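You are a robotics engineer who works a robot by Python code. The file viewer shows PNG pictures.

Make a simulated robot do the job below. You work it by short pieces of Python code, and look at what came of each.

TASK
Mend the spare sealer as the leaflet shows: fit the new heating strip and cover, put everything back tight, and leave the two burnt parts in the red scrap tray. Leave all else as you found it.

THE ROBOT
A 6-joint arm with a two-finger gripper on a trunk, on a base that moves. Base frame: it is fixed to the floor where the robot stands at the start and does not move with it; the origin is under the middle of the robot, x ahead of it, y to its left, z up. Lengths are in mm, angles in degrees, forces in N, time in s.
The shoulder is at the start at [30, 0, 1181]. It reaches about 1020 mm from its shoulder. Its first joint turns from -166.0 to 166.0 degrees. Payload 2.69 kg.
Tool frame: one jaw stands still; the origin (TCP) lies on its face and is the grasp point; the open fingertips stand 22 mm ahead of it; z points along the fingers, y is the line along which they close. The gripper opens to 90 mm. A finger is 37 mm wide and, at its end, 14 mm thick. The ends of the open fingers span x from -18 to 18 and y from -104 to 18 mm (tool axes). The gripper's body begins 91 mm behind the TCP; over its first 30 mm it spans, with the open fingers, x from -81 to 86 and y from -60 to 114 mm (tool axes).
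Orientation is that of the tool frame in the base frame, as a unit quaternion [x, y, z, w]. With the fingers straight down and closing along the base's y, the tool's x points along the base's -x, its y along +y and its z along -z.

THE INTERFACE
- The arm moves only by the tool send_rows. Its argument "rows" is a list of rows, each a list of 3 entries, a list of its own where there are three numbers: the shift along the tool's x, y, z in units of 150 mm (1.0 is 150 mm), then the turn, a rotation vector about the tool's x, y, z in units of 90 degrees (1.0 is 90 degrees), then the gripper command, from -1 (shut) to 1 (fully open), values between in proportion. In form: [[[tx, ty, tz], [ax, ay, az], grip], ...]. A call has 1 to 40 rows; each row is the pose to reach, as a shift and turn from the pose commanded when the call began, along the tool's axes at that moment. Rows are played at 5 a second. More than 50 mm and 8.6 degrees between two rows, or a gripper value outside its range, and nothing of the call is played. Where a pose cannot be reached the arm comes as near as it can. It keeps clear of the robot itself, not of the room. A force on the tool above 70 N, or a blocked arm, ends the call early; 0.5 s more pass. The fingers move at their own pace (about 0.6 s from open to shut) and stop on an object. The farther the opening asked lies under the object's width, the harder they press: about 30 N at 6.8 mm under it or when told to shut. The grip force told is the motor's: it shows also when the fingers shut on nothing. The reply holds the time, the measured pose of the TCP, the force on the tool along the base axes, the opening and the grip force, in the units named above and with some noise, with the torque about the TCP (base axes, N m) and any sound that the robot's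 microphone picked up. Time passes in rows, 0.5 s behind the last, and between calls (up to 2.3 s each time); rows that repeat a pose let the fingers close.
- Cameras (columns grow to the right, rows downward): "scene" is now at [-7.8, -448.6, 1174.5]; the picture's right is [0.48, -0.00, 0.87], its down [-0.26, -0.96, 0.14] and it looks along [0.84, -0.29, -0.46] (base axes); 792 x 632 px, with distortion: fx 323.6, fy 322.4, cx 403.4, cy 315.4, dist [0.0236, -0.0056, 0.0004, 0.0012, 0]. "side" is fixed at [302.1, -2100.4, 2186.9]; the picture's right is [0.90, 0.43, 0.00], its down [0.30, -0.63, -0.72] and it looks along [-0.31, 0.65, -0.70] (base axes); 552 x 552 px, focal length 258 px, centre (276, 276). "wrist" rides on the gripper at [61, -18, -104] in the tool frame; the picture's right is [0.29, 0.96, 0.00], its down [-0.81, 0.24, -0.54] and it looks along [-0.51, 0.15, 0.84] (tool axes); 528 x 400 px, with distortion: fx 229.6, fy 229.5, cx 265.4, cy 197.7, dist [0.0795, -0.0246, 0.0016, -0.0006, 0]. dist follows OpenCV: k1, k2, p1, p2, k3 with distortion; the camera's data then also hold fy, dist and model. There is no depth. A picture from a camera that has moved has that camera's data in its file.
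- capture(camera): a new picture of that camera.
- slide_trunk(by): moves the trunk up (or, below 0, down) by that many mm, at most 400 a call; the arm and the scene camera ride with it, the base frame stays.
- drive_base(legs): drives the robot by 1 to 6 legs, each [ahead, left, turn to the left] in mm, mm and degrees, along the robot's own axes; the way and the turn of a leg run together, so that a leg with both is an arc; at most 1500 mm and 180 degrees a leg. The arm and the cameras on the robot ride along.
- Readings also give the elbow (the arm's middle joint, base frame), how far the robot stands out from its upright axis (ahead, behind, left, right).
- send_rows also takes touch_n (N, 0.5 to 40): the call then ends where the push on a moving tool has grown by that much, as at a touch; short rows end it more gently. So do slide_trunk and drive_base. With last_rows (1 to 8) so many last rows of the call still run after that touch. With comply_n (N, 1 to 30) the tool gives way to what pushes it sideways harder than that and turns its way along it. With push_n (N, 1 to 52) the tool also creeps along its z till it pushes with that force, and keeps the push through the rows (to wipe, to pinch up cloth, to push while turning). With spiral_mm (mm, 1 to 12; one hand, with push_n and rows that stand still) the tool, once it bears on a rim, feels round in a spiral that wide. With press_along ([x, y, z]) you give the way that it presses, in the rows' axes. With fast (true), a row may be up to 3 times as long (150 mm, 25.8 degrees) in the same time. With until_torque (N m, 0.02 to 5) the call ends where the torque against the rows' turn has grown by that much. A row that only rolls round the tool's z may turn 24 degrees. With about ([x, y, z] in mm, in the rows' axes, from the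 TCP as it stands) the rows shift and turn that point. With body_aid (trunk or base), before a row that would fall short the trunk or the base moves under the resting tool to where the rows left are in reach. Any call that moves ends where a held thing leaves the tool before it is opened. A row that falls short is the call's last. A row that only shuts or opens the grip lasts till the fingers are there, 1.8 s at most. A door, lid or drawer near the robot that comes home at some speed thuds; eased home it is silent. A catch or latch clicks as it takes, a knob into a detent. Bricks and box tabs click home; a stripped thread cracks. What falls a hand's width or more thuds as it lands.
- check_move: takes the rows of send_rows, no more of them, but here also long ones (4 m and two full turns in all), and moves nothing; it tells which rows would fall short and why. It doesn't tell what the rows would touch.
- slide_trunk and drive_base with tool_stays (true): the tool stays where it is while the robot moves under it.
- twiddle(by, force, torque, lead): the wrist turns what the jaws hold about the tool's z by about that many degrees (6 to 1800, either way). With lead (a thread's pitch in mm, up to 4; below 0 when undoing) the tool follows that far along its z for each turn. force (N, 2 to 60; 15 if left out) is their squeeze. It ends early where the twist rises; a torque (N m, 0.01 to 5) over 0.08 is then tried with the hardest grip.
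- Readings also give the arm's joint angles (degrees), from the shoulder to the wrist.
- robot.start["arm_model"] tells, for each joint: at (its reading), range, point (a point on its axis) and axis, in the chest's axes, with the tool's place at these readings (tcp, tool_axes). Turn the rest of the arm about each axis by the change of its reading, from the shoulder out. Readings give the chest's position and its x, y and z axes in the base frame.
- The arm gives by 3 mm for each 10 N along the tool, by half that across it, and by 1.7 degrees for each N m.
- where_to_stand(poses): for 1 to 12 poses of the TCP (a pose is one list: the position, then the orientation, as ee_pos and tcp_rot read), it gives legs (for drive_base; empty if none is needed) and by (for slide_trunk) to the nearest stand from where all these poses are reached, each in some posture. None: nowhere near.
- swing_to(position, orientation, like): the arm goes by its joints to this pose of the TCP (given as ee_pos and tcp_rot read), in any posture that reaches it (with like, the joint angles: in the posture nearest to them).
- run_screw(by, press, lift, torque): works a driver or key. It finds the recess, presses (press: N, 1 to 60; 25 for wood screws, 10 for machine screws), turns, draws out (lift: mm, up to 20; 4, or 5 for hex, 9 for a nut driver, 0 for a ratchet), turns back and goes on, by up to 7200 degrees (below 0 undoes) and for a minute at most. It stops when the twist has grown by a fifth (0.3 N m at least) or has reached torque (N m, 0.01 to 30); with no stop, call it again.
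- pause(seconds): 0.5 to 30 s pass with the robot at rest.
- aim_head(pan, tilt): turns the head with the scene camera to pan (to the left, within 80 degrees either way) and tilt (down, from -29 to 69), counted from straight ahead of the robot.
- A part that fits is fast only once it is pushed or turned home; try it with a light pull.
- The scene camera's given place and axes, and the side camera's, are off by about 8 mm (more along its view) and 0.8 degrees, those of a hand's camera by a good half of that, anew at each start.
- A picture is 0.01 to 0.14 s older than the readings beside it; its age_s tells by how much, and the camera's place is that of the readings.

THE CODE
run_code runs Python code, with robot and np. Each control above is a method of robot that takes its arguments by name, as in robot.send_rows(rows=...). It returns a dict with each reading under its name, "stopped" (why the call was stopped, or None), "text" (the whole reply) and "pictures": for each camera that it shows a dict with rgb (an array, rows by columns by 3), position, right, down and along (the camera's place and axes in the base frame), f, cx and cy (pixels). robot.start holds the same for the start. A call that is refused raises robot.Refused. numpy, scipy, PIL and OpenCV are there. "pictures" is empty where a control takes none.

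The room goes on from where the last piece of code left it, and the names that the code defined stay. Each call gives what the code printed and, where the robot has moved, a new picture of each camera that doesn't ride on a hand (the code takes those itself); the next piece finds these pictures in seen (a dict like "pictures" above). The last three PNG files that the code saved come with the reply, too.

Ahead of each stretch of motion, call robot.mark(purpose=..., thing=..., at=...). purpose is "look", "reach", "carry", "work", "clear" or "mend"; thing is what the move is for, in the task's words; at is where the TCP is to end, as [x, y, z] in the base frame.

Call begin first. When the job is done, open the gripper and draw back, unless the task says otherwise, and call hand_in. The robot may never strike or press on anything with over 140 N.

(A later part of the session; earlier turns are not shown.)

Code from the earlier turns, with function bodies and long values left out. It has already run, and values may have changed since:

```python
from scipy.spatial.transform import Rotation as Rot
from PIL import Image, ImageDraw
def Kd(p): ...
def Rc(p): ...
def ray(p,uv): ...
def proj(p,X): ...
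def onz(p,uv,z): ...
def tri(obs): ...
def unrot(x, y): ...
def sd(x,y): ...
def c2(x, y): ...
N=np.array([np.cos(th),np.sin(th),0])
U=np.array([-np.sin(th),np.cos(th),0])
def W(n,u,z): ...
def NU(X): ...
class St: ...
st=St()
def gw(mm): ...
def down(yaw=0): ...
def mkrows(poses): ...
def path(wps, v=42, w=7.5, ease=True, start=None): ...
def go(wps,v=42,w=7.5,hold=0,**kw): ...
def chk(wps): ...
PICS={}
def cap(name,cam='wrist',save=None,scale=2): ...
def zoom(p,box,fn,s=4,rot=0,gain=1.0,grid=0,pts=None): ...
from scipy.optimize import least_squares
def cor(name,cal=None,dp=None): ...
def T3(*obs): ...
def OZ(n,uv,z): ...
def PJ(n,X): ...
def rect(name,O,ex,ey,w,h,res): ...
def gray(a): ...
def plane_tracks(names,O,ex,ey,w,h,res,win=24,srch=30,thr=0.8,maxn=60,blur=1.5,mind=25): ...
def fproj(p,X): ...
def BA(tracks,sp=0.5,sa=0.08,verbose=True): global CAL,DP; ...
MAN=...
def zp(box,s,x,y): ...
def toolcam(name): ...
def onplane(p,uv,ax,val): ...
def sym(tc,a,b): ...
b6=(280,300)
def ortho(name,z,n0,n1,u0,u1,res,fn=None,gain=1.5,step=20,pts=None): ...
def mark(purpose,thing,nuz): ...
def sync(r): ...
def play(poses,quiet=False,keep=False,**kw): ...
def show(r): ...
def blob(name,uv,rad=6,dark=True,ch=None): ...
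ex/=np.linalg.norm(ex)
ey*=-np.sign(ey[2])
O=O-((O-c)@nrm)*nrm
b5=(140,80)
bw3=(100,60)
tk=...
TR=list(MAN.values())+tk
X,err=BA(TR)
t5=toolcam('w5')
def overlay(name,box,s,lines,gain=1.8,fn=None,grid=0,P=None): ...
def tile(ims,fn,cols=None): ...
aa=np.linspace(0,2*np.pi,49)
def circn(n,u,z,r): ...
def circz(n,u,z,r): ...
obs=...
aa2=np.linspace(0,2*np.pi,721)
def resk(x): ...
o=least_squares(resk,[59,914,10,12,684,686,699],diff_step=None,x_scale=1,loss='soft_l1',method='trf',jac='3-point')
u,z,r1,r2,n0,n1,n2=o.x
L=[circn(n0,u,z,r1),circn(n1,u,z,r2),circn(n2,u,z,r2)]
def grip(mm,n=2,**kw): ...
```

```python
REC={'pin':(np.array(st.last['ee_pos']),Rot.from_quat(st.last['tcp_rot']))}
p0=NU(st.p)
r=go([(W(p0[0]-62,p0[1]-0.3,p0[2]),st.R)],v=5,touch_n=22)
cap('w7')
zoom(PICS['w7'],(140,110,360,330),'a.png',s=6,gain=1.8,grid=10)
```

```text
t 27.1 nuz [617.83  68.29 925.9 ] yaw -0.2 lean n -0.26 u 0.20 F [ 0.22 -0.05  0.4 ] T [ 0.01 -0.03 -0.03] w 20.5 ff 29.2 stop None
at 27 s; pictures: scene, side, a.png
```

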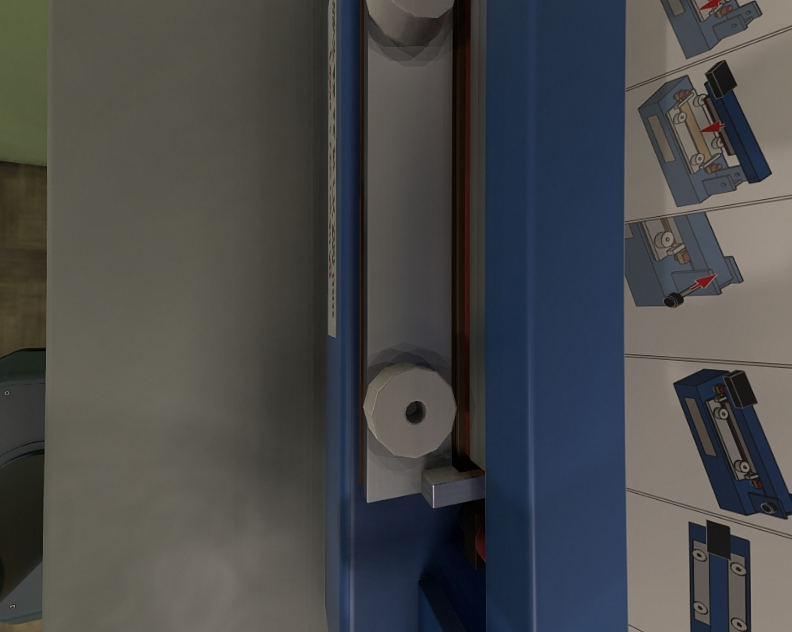

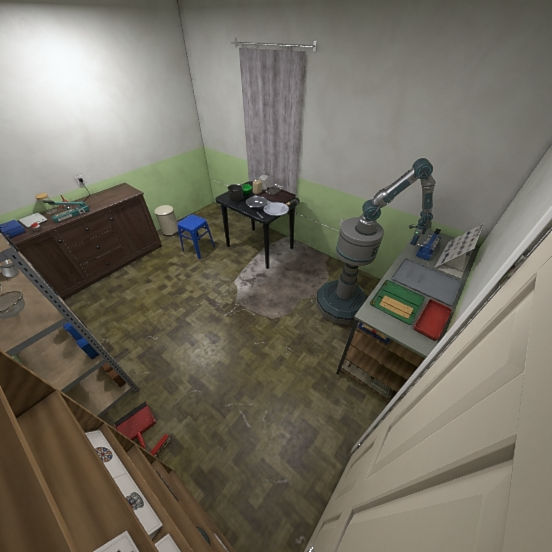

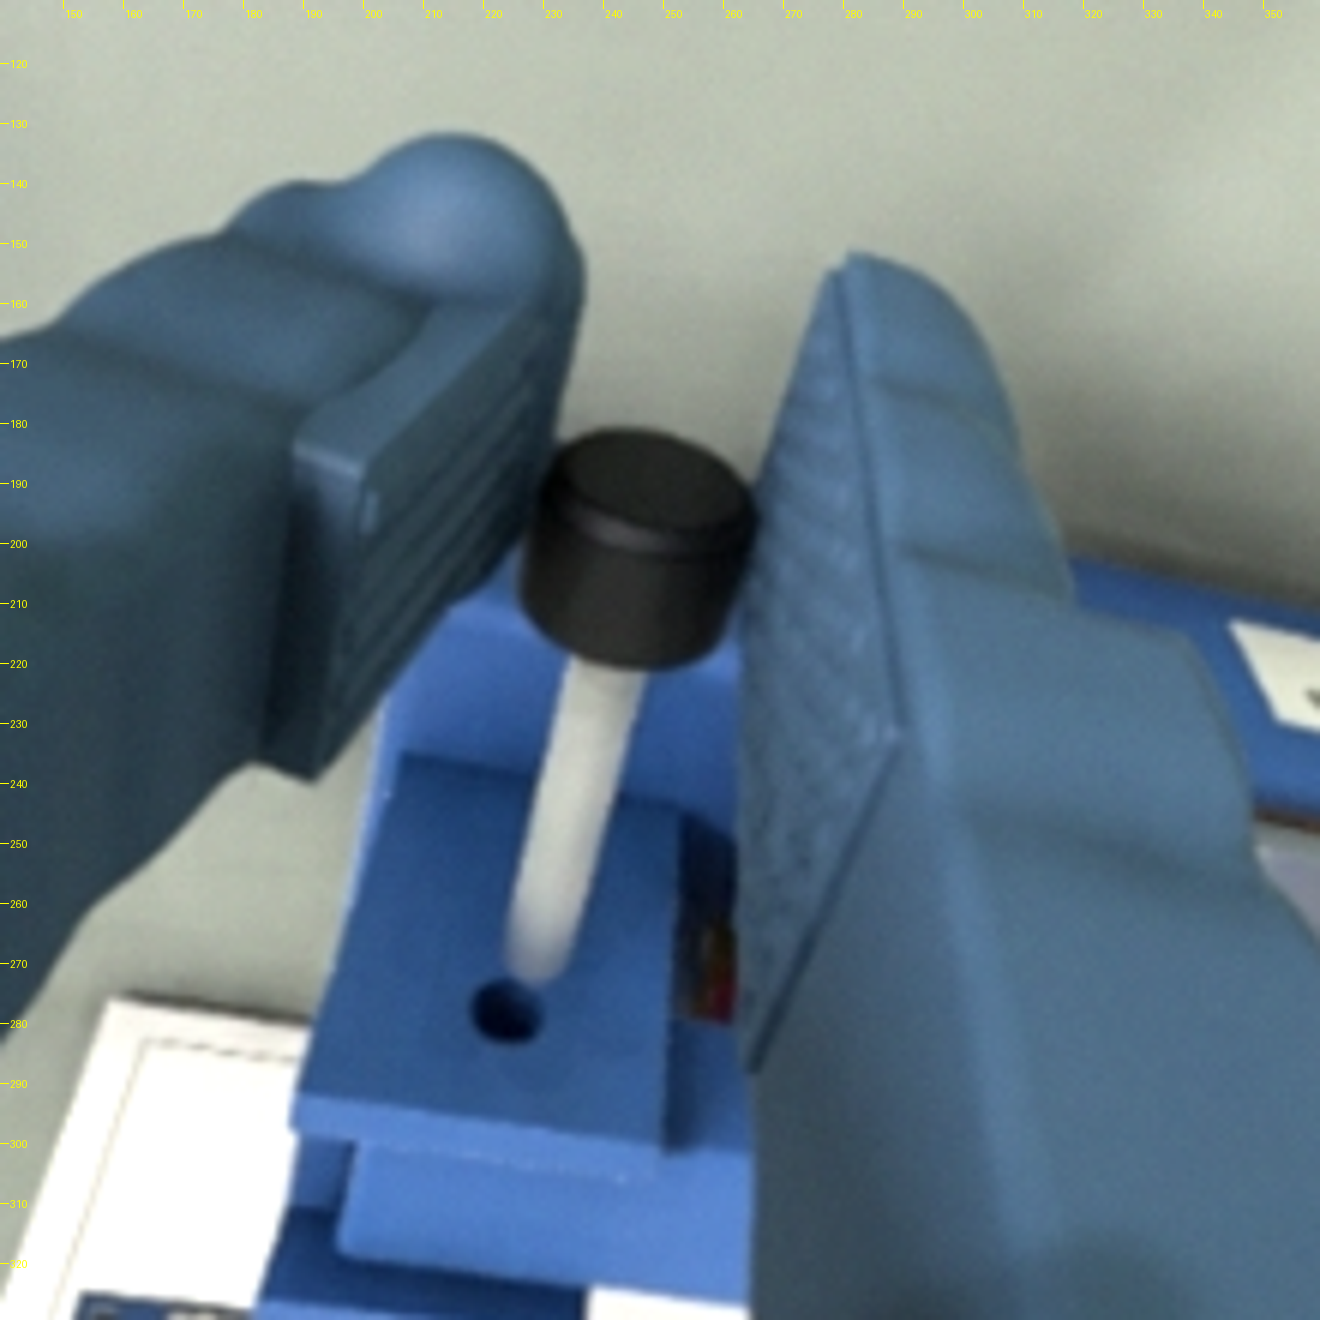

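```python
def lean(R,n=0,u=0):
    # lean the fingers toward +n / +u by so many degrees
    return Rot.from_rotvec(-U*np.radians(n)+N*np.radians(u))*R
Rp=lean(down(0),n=-7)
mark('carry','hinge pin',(660,-85,850))
r=go([(W(618,10,928),down(0)),(W(655,-75,900),Rp),(W(660,-85,860),Rp)],v=35)
r=go([(W(660,-85,843),Rp)],v=2,touch_n=2.5)
cap('w8')
zoom(PICS['w8'],(140,110,360,330),'a.png',s=5,gain=1.5,grid=10)
```

```text
t 29.1 nuz [659.32 -84.07 862.8 ] yaw -0.2 lean n -6.34 u -0.10 F [-0.02 -0.32  0.2 ] T [0.01 0.01 0.01] w 20.5 ff 29.5 stop None
t 31.2 nuz [659.55 -84.95 851.9 ] yaw -0.0 lean n -6.66 u 0.54 F [-0.04 -0.63  0.2 ] T [ 0.07 -0.02  0.01] w 20.5 ff 29.1 stop stopped in row 8: the force on the tool changed by as much as was asked; the commanded pose now lies on the row's line, as far along as the tool got
   >> stopped in row 8: the force on the tool changed by as much as was asked; the commanded pose now lies on the row's line, as far along as the tool got
at 31 s; pictures: scene, side, a.png
```

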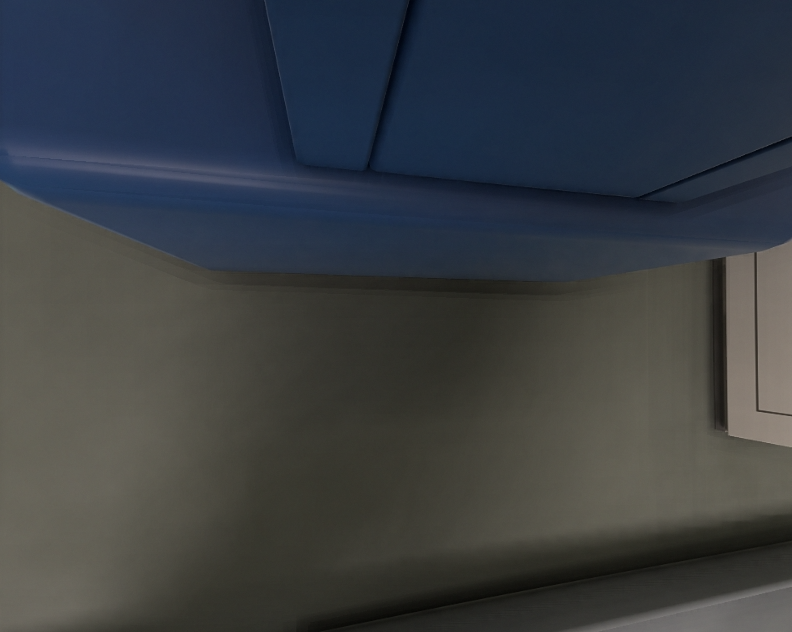

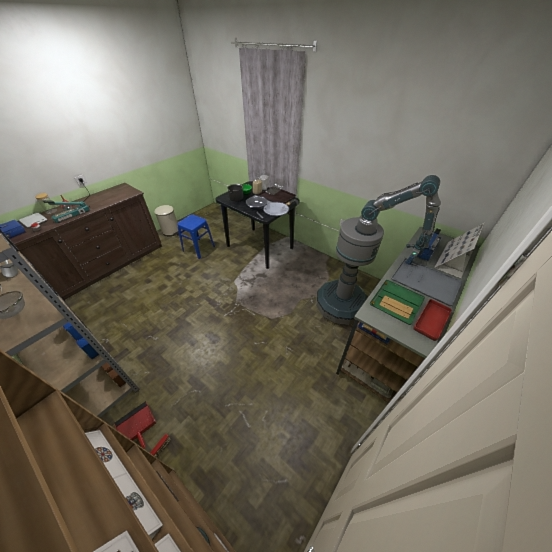

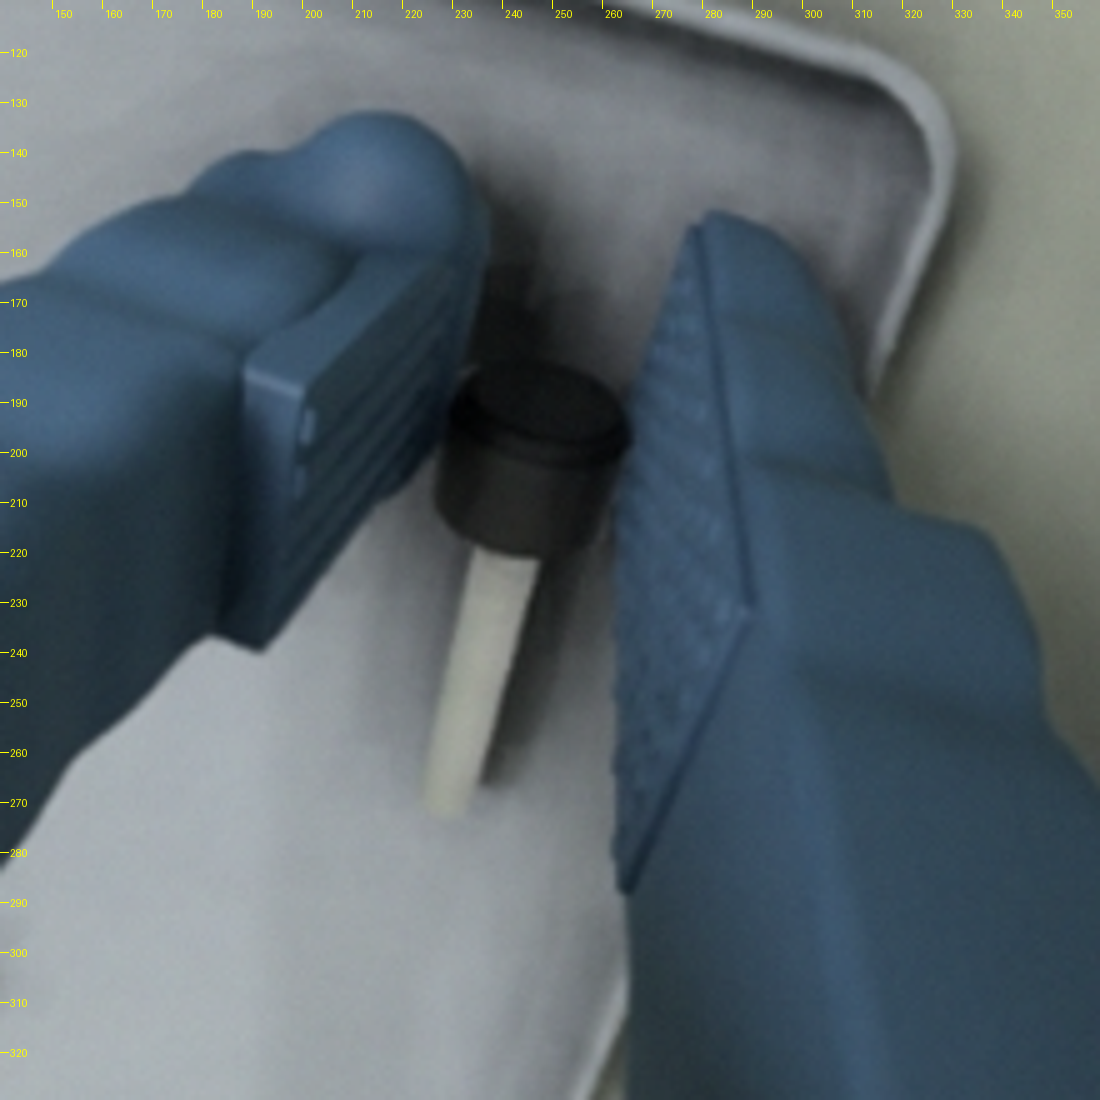

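```python
REC['pin_tray']=(np.array(st.last['ee_pos']),Rot.from_quat(st.last['tcp_rot']))
p0=NU(st.p)
mark('clear','hinge pin',(660,-84,920))
ps=[(st.p,st.R,gw(26)),(st.p,st.R,gw(32)),(W(p0[0],p0[1]+1.2,p0[2]+1),st.R,gw(34))]
ps+=path([(W(p0[0]-3,p0[1]+1.5,p0[2]+25),st.R),(W(p0[0]-8,p0[1]+1.5,925),down(0),gw(40))],v=25,start=ps[-1])
r=play(ps)
cap('w9');cap('s9','scene')
zoom(PICS['w9'],(140,110,400,330),'a.png',s=5,gain=1.3,grid=10)
sdp=robot.capture(camera='side')['pictures']['side']
zoom(sdp,(390,200,470,300),'c.png',s=12,gain=1.4)
```

```text
t 33.9 nuz [653.29 -81.91 924.8 ] yaw -0.1 lean n -0.77 u -0.33 F [-0.68  0.24 -0.1 ] T [-0.    0.02 -0.04] w 39.9 ff 0.1 stop None
at 34 s; pictures: scene, side, a.png, c.png
```

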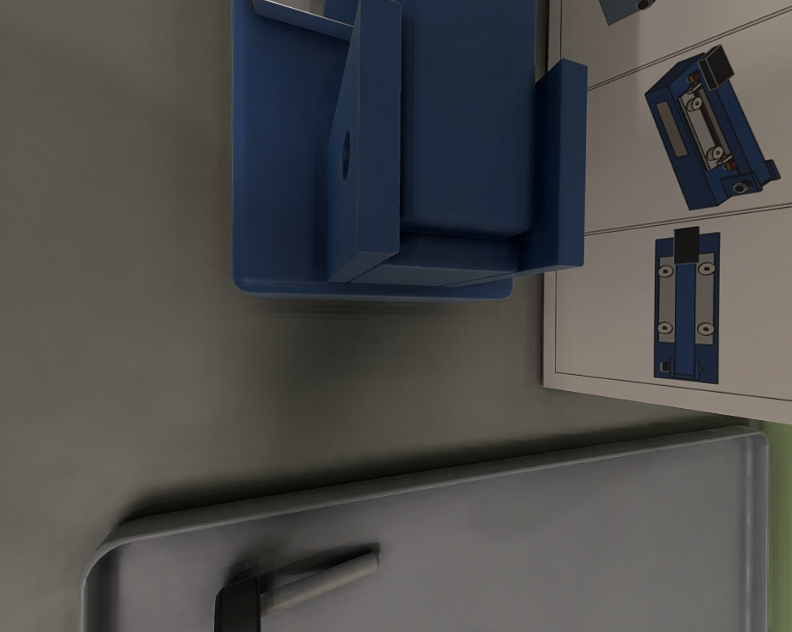

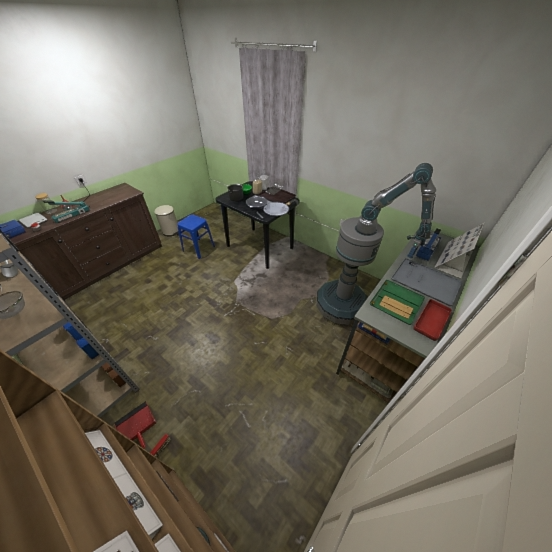

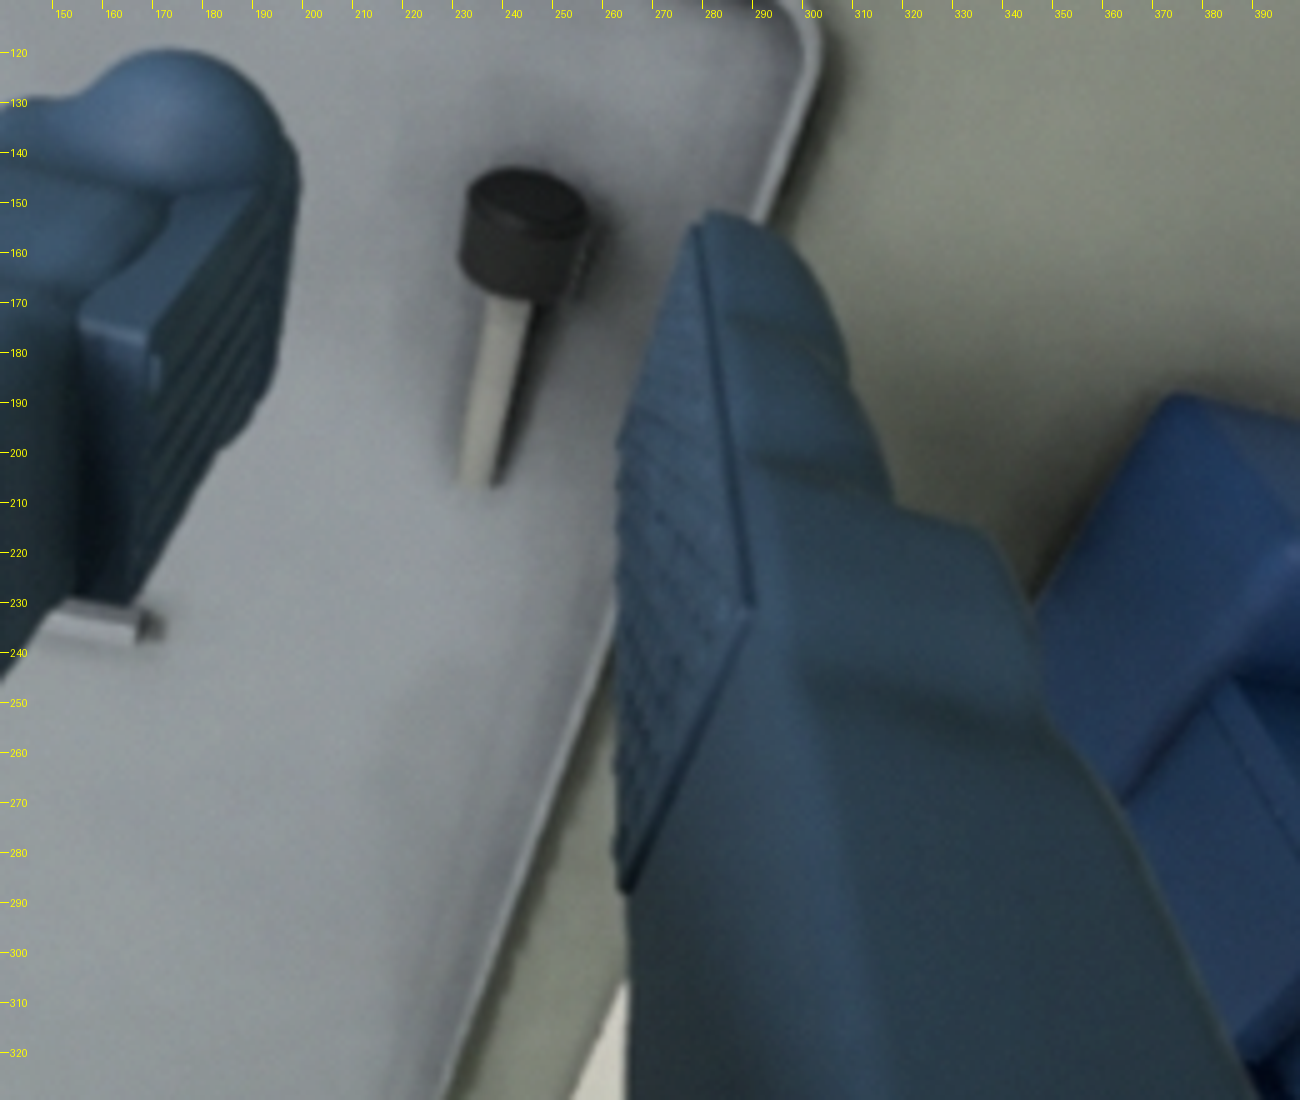

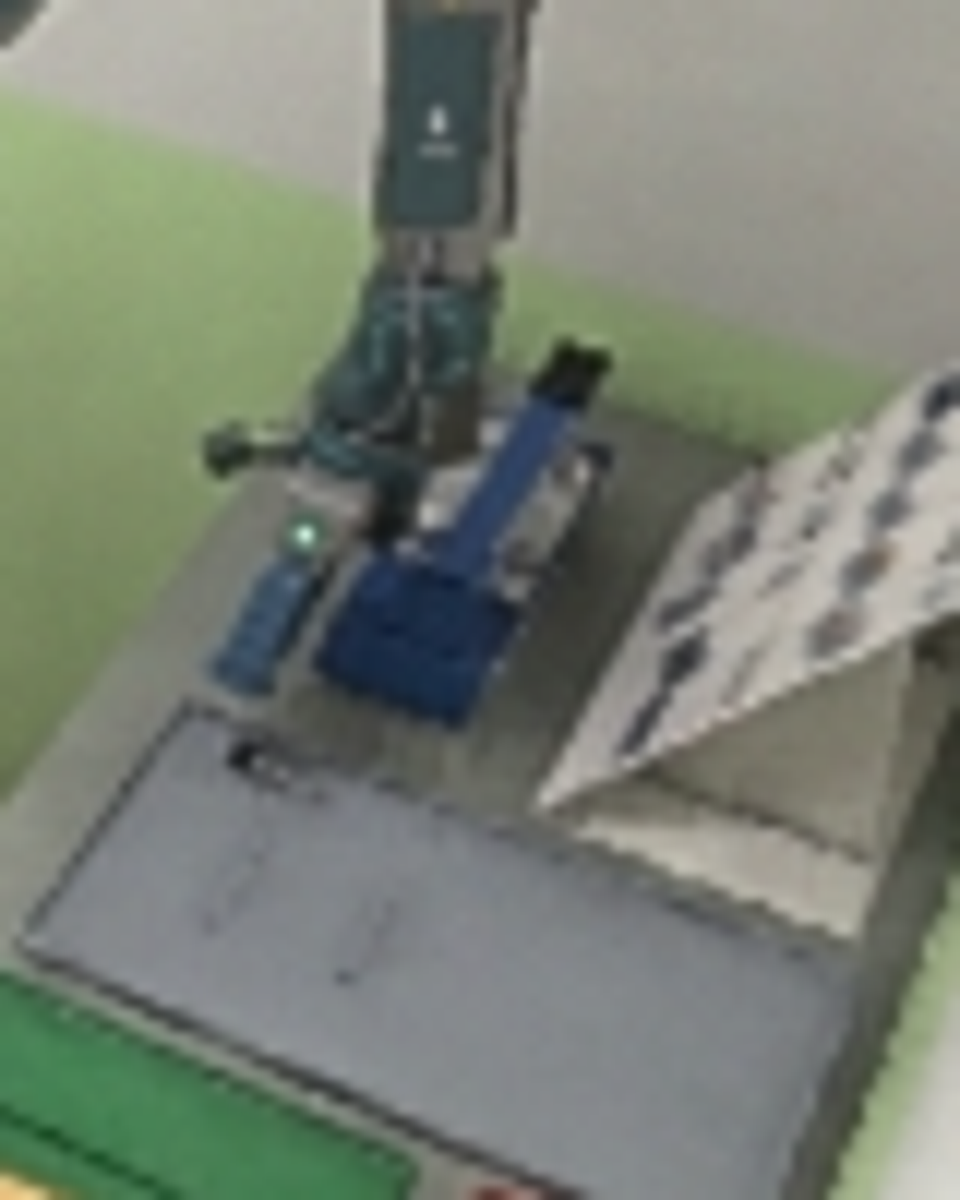

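```python
YS=0.33
mark('reach','sealer arm',(709,220,927))
r=go([(W(665,-30,975),down(18),gw(44)),(W(695,130,985),down(62),gw(48)),(W(705,220,975),down(90+YS),gw(50))])
r=robot.aim_head(pan=0,tilt=18); st.last=r; sync(r); show(r)
cap('w10');cap('s10','scene')
zoom(PICS['w10'],(0,0,528,400),'a.png',s=3,gain=1.3,grid=20)
```

```text
t 37.7 nuz [702.39 219.47 971.  ] yaw 90.7 lean n 0.52 u -0.26 F [ 0.22 -0.46  0.8 ] T [0.02 0.03 0.02] w 49.9 ff 0.1 stop None
t 38.9 nuz [702.46 219.59 971.  ] yaw 90.7 lean n 0.52 u -0.26 F [-0.39 -0.1  -0.1 ] T [-0.06  0.03 -0.02] w 49.9 ff 0.0 stop None
at 39 s; pictures: scene, side, a.png
```

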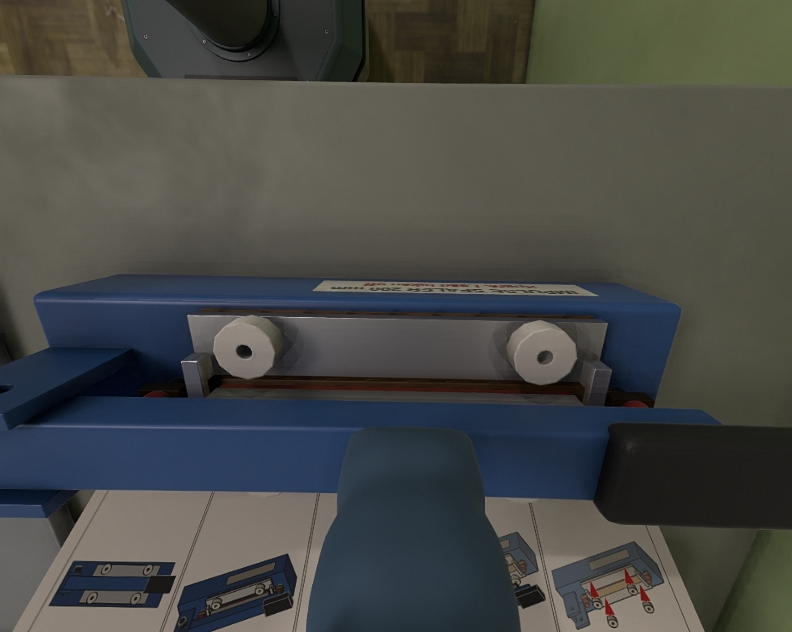

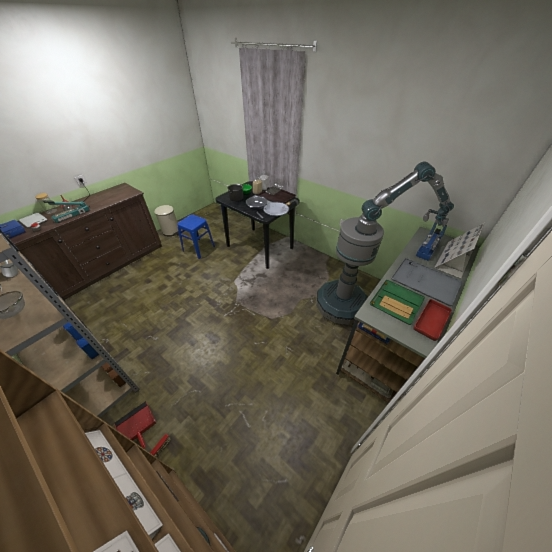

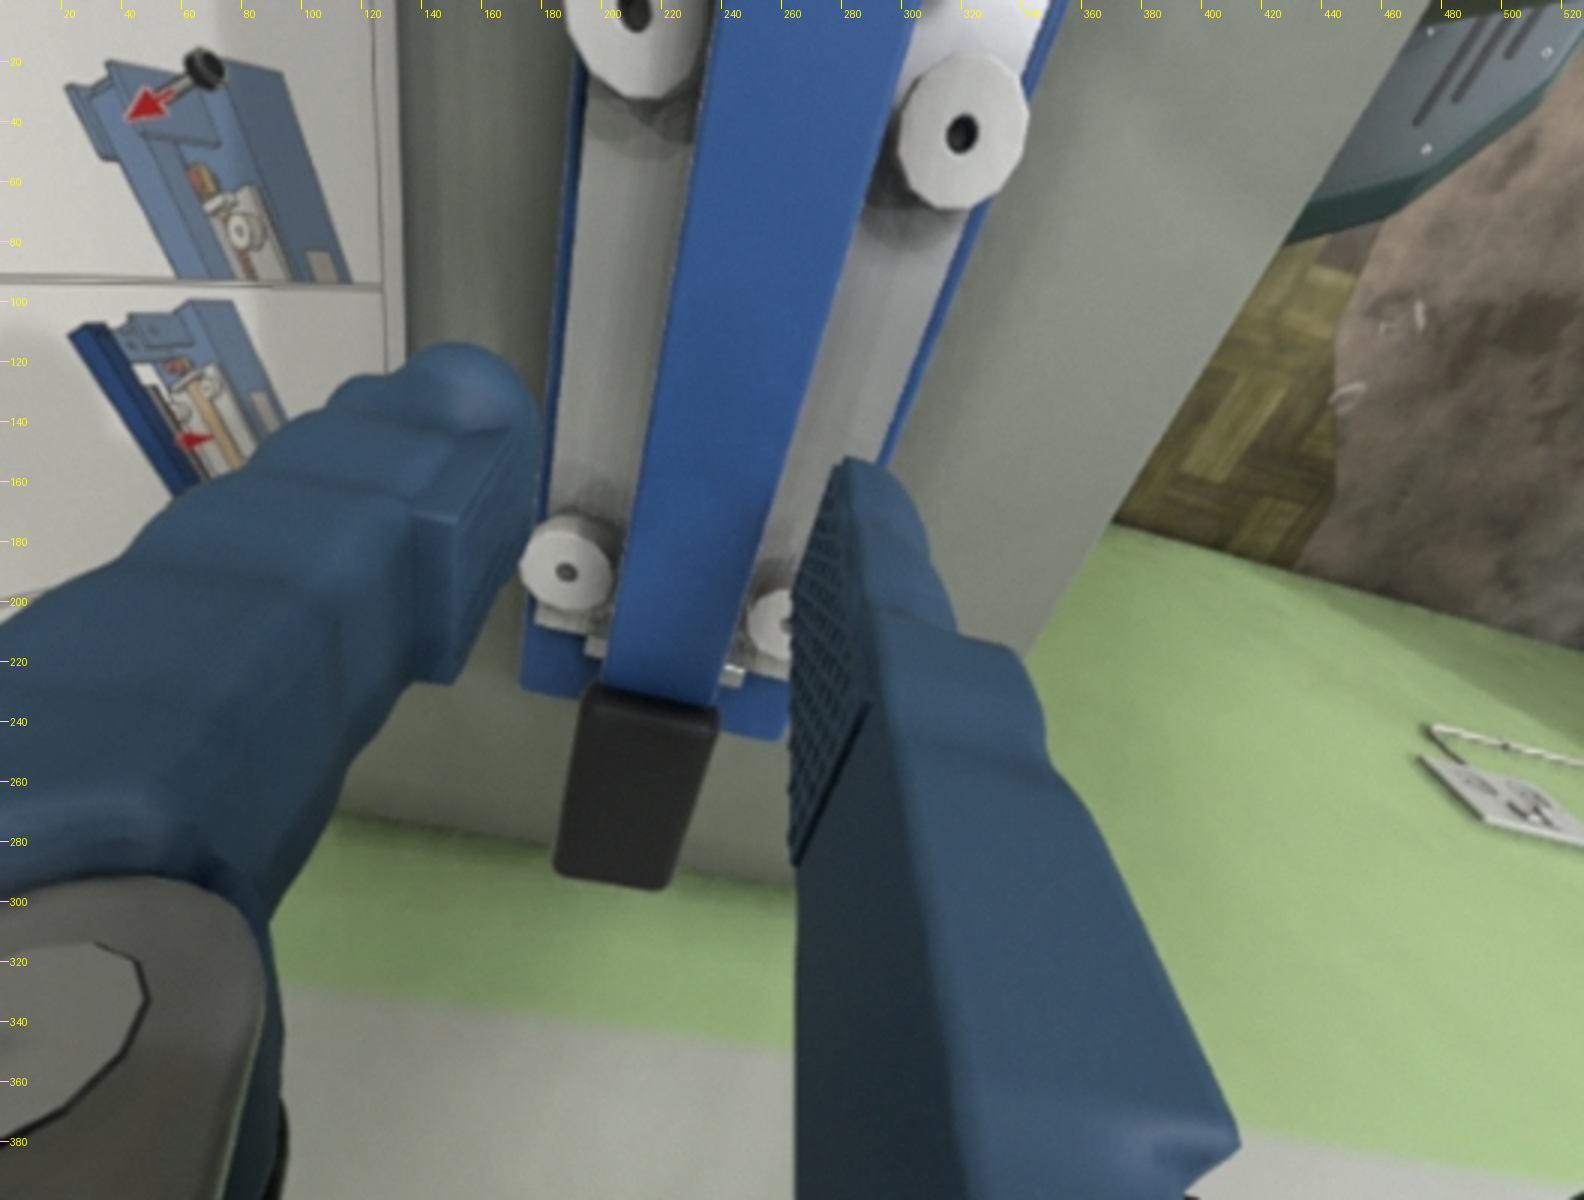

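```python
def play(poses,quiet=False,keep=False,gain=0.3,**kw):
    r=None
    for i in range(0,len(poses),40):
        ch=poses[i:i+40]; pre=[(st.p,st.R,st.g)]+ch
        r=robot.send_rows(rows=mkrows(ch),**kw); st.last=r; st.g=ch[-1][2]
        mp=np.array(r['ee_pos'],float); mR=Rot.from_quat(r['tcp_rot'])
        if any(k in kw for k in('push_n','comply_n','spiral_mm')): sync(r)
        elif r['stopped']:
            best=None
            for a,b in zip(pre[:-1],pre[1:]):
                d=b[0]-a[0]; L=d@d; t=np.clip((mp-a[0])@d/L,0,1) if L>1e-6 else 0; q=a[0]+t*d
                e=np.linalg.norm(q-mp)+0.5*np.degrees((a[1].inv()*mR).magnitude())
                if best is None or e<best[0]: best=(e,q,a[1]*Rot.from_rotvec((a[1].inv()*b[1]).as_rotvec()*t))
            if 'line' in r['stopped'] and np.linalg.norm(best[1]-mp)<4: st.p,st.R=best[1],best[2]
            else: sync(r)
        else:
            st.p=np.array(ch[-1][0],float); st.R=ch[-1][1]
            if not keep and np.linalg.norm(r['force'])<5:
                st.p=st.p+gain*(mp-st.p); st.R=st.R*Rot.from_rotvec(gain*(st.R.inv()*mR).as_rotvec())
        if r['stopped']: break
    if not quiet: show(r)
    return r
_show=show
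def show(r):
    zt=NU(Rot.from_quat(r['tcp_rot']).apply([0,0,1])); yt=NU(Rot.from_quat(r['tcp_rot']).apply([0,1,0]))
    print('t',r['clock'],'nuz',NU(r['ee_pos']),'cmd',NU(st.p),'yaw %.1f lean n %.2f u %.2f'%(np.degrees(np.arctan2(-yt[0],yt[1])),np.degrees(np.arcsin(zt[0])),np.degrees(np.arcsin(zt[1]))),'F',NU(r['force']),'T',NU(r['wrist_torque']),'w',r['grip_width'],'ff',r['finger_force'])
    known=('clock','ee_pos','tcp_rot','force:','wrist_torque','grip_width','finger_force','joint','elbow','trunk travel','robot x','stands out','chest','head pan')
    for l in r['text'].split('\n'):
        if not l.startswith(known): print('   >>',l)
for k,n,uv,rad in [('FR','s10',(244,351),10),('FL','s10',(544,357),10),('FR','w10',(320,44),9),('BL','w10',(188.3,190.3),5)]:
    b=blob(n,uv,rad); print(k,n,uv,np.round(b,2),PJ(n,NU(X[list(MAN).index(k)]))); MAN[k][n]=b
MAN['frameFL']['s10']=(606.7,322.3)
LN=['s5','s6','s7','s8','s9','s10','s4','w2','w3','w4','w5','w7','w10','w1','s3']
tk,ims=plane_tracks(LN,O,ex,ey,640,480,0.7,srch=12,thr=0.85,maxn=90,mind=20,win=20)
print(len(tk),{n:sum(n in t for t in tk) for n in ims})
TR=list(MAN.values())+tk
X,err=BA(TR)
for k,x,e in list(zip(MAN,X,err)):
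    if not k.startswith(('cv','rd')): print(k,NU(x),round(e,2))
t5=toolcam('w10');print(t5['position'], sym(t5,(289.5,232),(264,287)),sym(t5,(278,154),(263,199)))
print(np.sort(err)[-8:])
```

```text
FR s10 (244, 351) [243.5  351.16] [[245.04 353.46]]
FL s10 (544, 357) [544.39 356.92] [[545.79 359.4 ]]
FR w10 (320, 44) [320.31  44.17] [[319.04  50.57]]
BL w10 (188.3, 190.3) [188.76 190.46] [[188.77 193.71]]
90 {'s5': 90, 's6': 44, 's7': 24, 's8': 12, 's9': 9, 's10': 10, 's4': 89, 'w2': 27, 'w3': 19, 'w4': 13, 'w5': 14, 'w7': 9, 'w10': 2, 'w1': 18, 's3': 76}
s10 13 med 0.08 max 0.21 [ 0.18 -0.6   0.14 -0.06  0.   -0.01]
s3 90 med 0.07 max 0.50 [ 0.18 -0.05 -0.18  0.01  0.01 -0.04]
s4 89 med 0.05 max 0.36 [-0.16 -0.08 -0.18 -0.01  0.02  0.01]
s5 92 med 0.04 max 0.22 [-0.09  0.03 -0.14  0.02  0.01  0.02]
s6 54 med 0.06 max 0.41 [ 0.24  0.03 -0.03 -0.01 -0.04 -0.  ]
s7 28 med 0.06 max 0.21 [ 0.3   0.05  0.04 -0.01  0.    0.  ]
s8 14 med 0.08 max 0.17 [ 0.2   0.01  0.12  0.01 -0.04  0.01]
s9 9 med 0.16 max 0.34 [ 0.28  0.11  0.26 -0.   -0.03  0.01]
w1 32 med 0.10 max 0.42 [-0.1  -0.11  0.15 -0.02 -0.01 -0.  ]
w10 4 med 0.18 max 4.43 [-0.28  0.81  0.01  0.07  0.04  0.03]
w2 31 med 0.09 max 0.62 [ 0.52  0.3   0.11  0.01 -0.05  0.05]
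w3 26 med 0.10 max 1.81 [-0.33  0.48  0.   -0.    0.03  0.01]
w4 13 med 0.11 max 0.58 [-0.27 -0.38  0.25  0.01 -0.02 -0.08]
w5 21 med 0.09 max 0.65 [-0.52 -0.39 -0.53  0.04  0.08 -0.02]
w7 9 med 0.15 max 1.11 [-0.15 -0.18 -0.03 -0.06  0.03 -0.01]
CAL {'scene': array([-1.61,  8.46,  6.67,  0.23, -0.25, -0.69]), 'wrist': array([-0.88, -2.06,  0.28, -0.33, -0.24,  0.7 ])} 
sd [0.39 0.37 0.67 0.05 0.06 0.07 0.41 0.5  0.7  0.08 0.06 0.07]
FR [689.73 147.34 900.08] 0.63
FL [688.91 277.17 900.03] 0.4
BR [757.56 147.74 900.05] 0.14
BL [756.76 277.66 900.06] 0.23
cheekBR [747.85  37.45 931.99] 0.62
frameFL [677.93 310.52 883.86] 0.12
stL [ 612.93 -438.88  842.85] 0.38
stR [ 614.94 -668.26  843.02] 0.13
fc2 [700.38  37.63 932.72] 0.65
fc4 [707.05  37.19 932.11] 0.41
bc2 [740.79  37.8  933.01] 0.03
fcb [704.46  36.33 869.84] 0.0
armE [739.63  45.67 926.29] 0.35
knobF [688.01  57.05 909.95] 1.81
[  61.7   -19.37 -103.53] (array([ 14.91,   2.7 , -45.56]), array([-14.91,   2.37, -45.44])) (array([15.83,  1.91, 19.34]), array([-15.83,   1.97,  19.33]))
[0.53 0.58 0.62 0.63 0.65 1.11 1.81 4.43]
at 39 s; pictures: none, as the robot has not moved
```

```python
YS=0.36
def SS(a,b,z):
    c,s=np.cos(np.radians(YS)),np.sin(np.radians(YS)); return W(723.25+a*c-b*s,212.45+a*s+b*c,z)
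def SI(X):
    n,u,z=NU(X);c,s=np.cos(np.radians(YS)),np.sin(np.radians(YS)); n-=723.25;u-=212.45; return np.array([n*c+u*s,-n*s+u*c,z])
print(OZ('w10',(200,294),938),OZ('w10',(216,232),938),OZ('s10',(702,410),926))
R90=down(90+YS)
r=go([(SS(-19,8,950),R90),(SS(-18.5,8,928),R90),(SS(-16,8,926),R90)],v=14)
print(SI(r['ee_pos']))
cap('w11');cap('s11','scene')
zoom(PICS['w11'],(100,60,400,330),'a.png',s=4,gain=1.3,grid=20)
```

```text
[724.87 362.71 938.  ] [724.5  283.53 938.  ] [695.79 323.09 926.  ]
t 40.3 nuz [707.39 221.69 927.2 ] cmd [707.26 220.75 926.36] yaw 90.2 lean n -0.18 u 0.14 F [-0.1   0.39  0.1 ] T [-0.03  0.02 -0.01] w 49.9 ff 0.1
[-15.8    9.34 927.2 ]
at 40 s; pictures: scene, side, a.png
```

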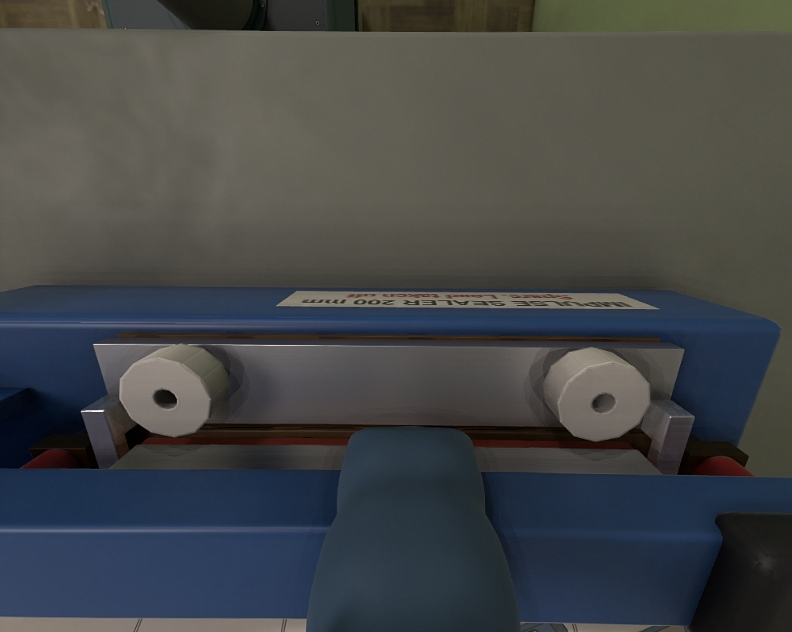

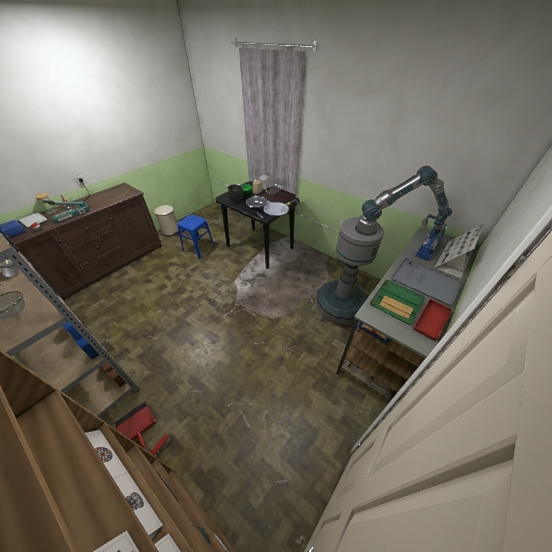

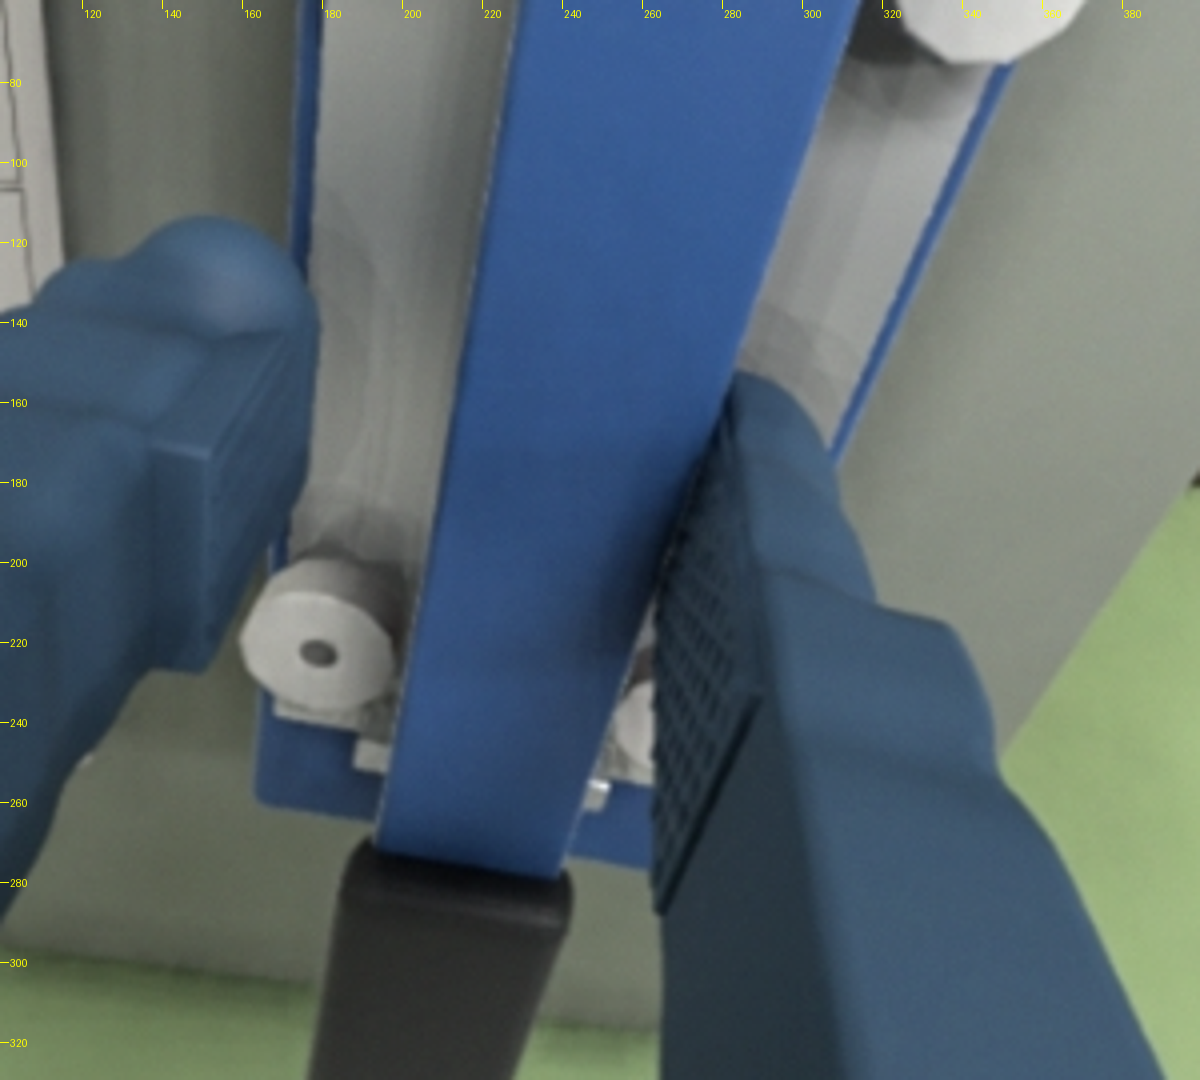

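```python
def SZ(n,uv,z): return SI(onz(cor(n),uv,z))
def SP(n,uv,ax,val):
    o,v=ray(cor(n),uv); a=SI(o); d=SI(o+v)-a; return a+d*(val-a[ax])/d[ax]
for uv in [(239,277),(313.5,60),(193.5,270),(229,60)]: print(SZ('w11',uv,924.5))
print('arm bottom edge',SP('s11',(250,469),0,-15),'top',SP('s11',(250,529),0,-15))
r=play([(SS(-15,8,926),R90,gw(42)),(SS(-14.6,8,926),R90,gw(32)),(SS(-14.6,8,926),R90,gw(20)),(SS(-14.6,8,926),R90,gw(20)),(SS(-14.6,8,926),R90,gw(20))],keep=True)
print(SI(r['ee_pos']))
REC['arm']=(np.array(r['ee_pos']),Rot.from_quat(r['tcp_rot']));cap('w12');cap('s12','scene')
```

```text
[-12.92  80.85 924.5 ]
[-13.32 -54.8  924.5 ]
[ 18.4   81.56 924.5 ]
[ 18.5  -45.83 924.5 ]
arm bottom edge [-15.   -38.19 906.84] top [-15.   -29.52 925.65]
t 41.8 nuz [707.86 221.08 928.9 ] cmd [708.6  220.36 926.  ] yaw 90.2 lean n -0.41 u 0.03 F [-1.65 -0.01  1.4 ] T [0.02 0.04 0.01] w 31.4 ff 30.7
   >> mean force: [-2.63, 0.55, 1.71]
[-15.34   8.73 928.9 ]
at 42 s; pictures: scene, side
```

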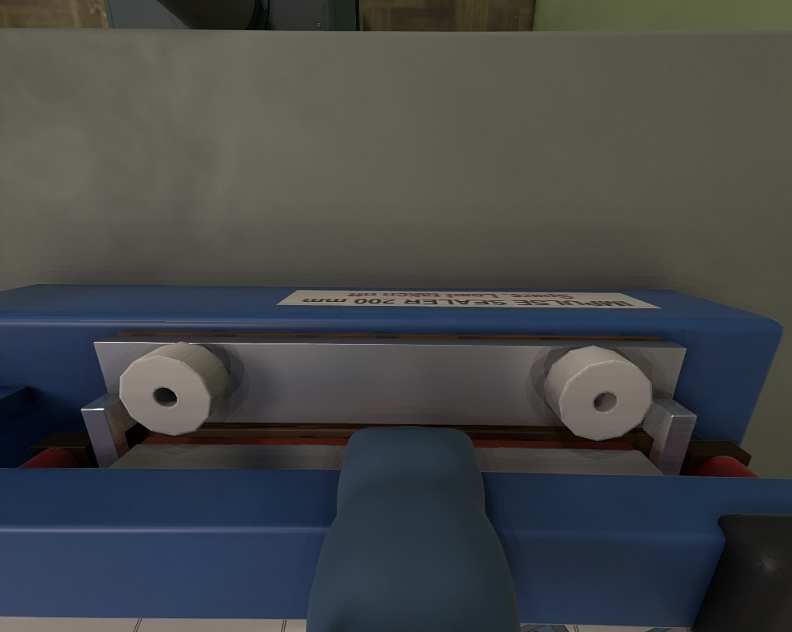

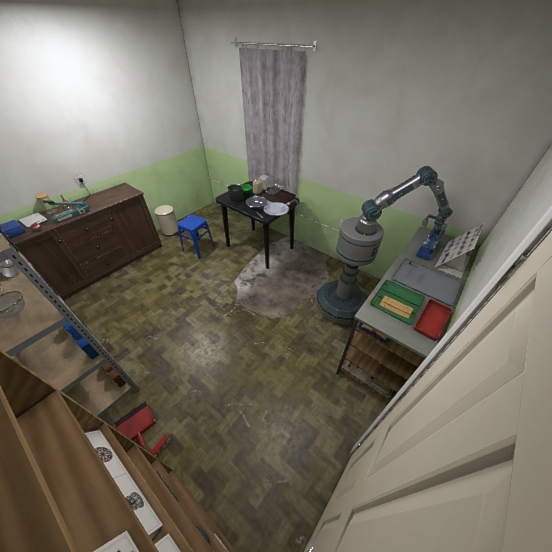

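```python
mark('carry','sealer arm',(600,220,866))
r=go([(SS(-15,8,972),R90)],v=8,touch_n=20)
cap('w13');cap('s13','scene')
print(PJ('w11',[NU(SS(34,65,900))]),blob('w11',(178.5,222.5),7),PJ('s11',[NU(SS(-34,65,900)),NU(SS(-34,-65,900))]),blob('s11',(603,402),14),blob('s11',(165,397),14))
zoom(PICS['w13'],(0,0,528,400),'a.png',s=3,gain=1.3,grid=20)
```

```text
t 44.4 nuz [707.21 220.4  974.9 ] cmd [707.9  220.37 972.87] yaw 90.2 lean n -0.39 u -0.13 F [-0.46 -0.63 -2.9 ] T [-0.02  0.04 -0.02] w 31.4 ff 30.3
[[183.22 223.81]] (179.52374299280078, 222.94657850445736) [[600.21 403.36]
 [161.25 399.52]] (602.3318580601941, 402.18187195769457) (164.54776048657536, 398.3300578982109)
at 44 s; pictures: scene, side, a.png
```

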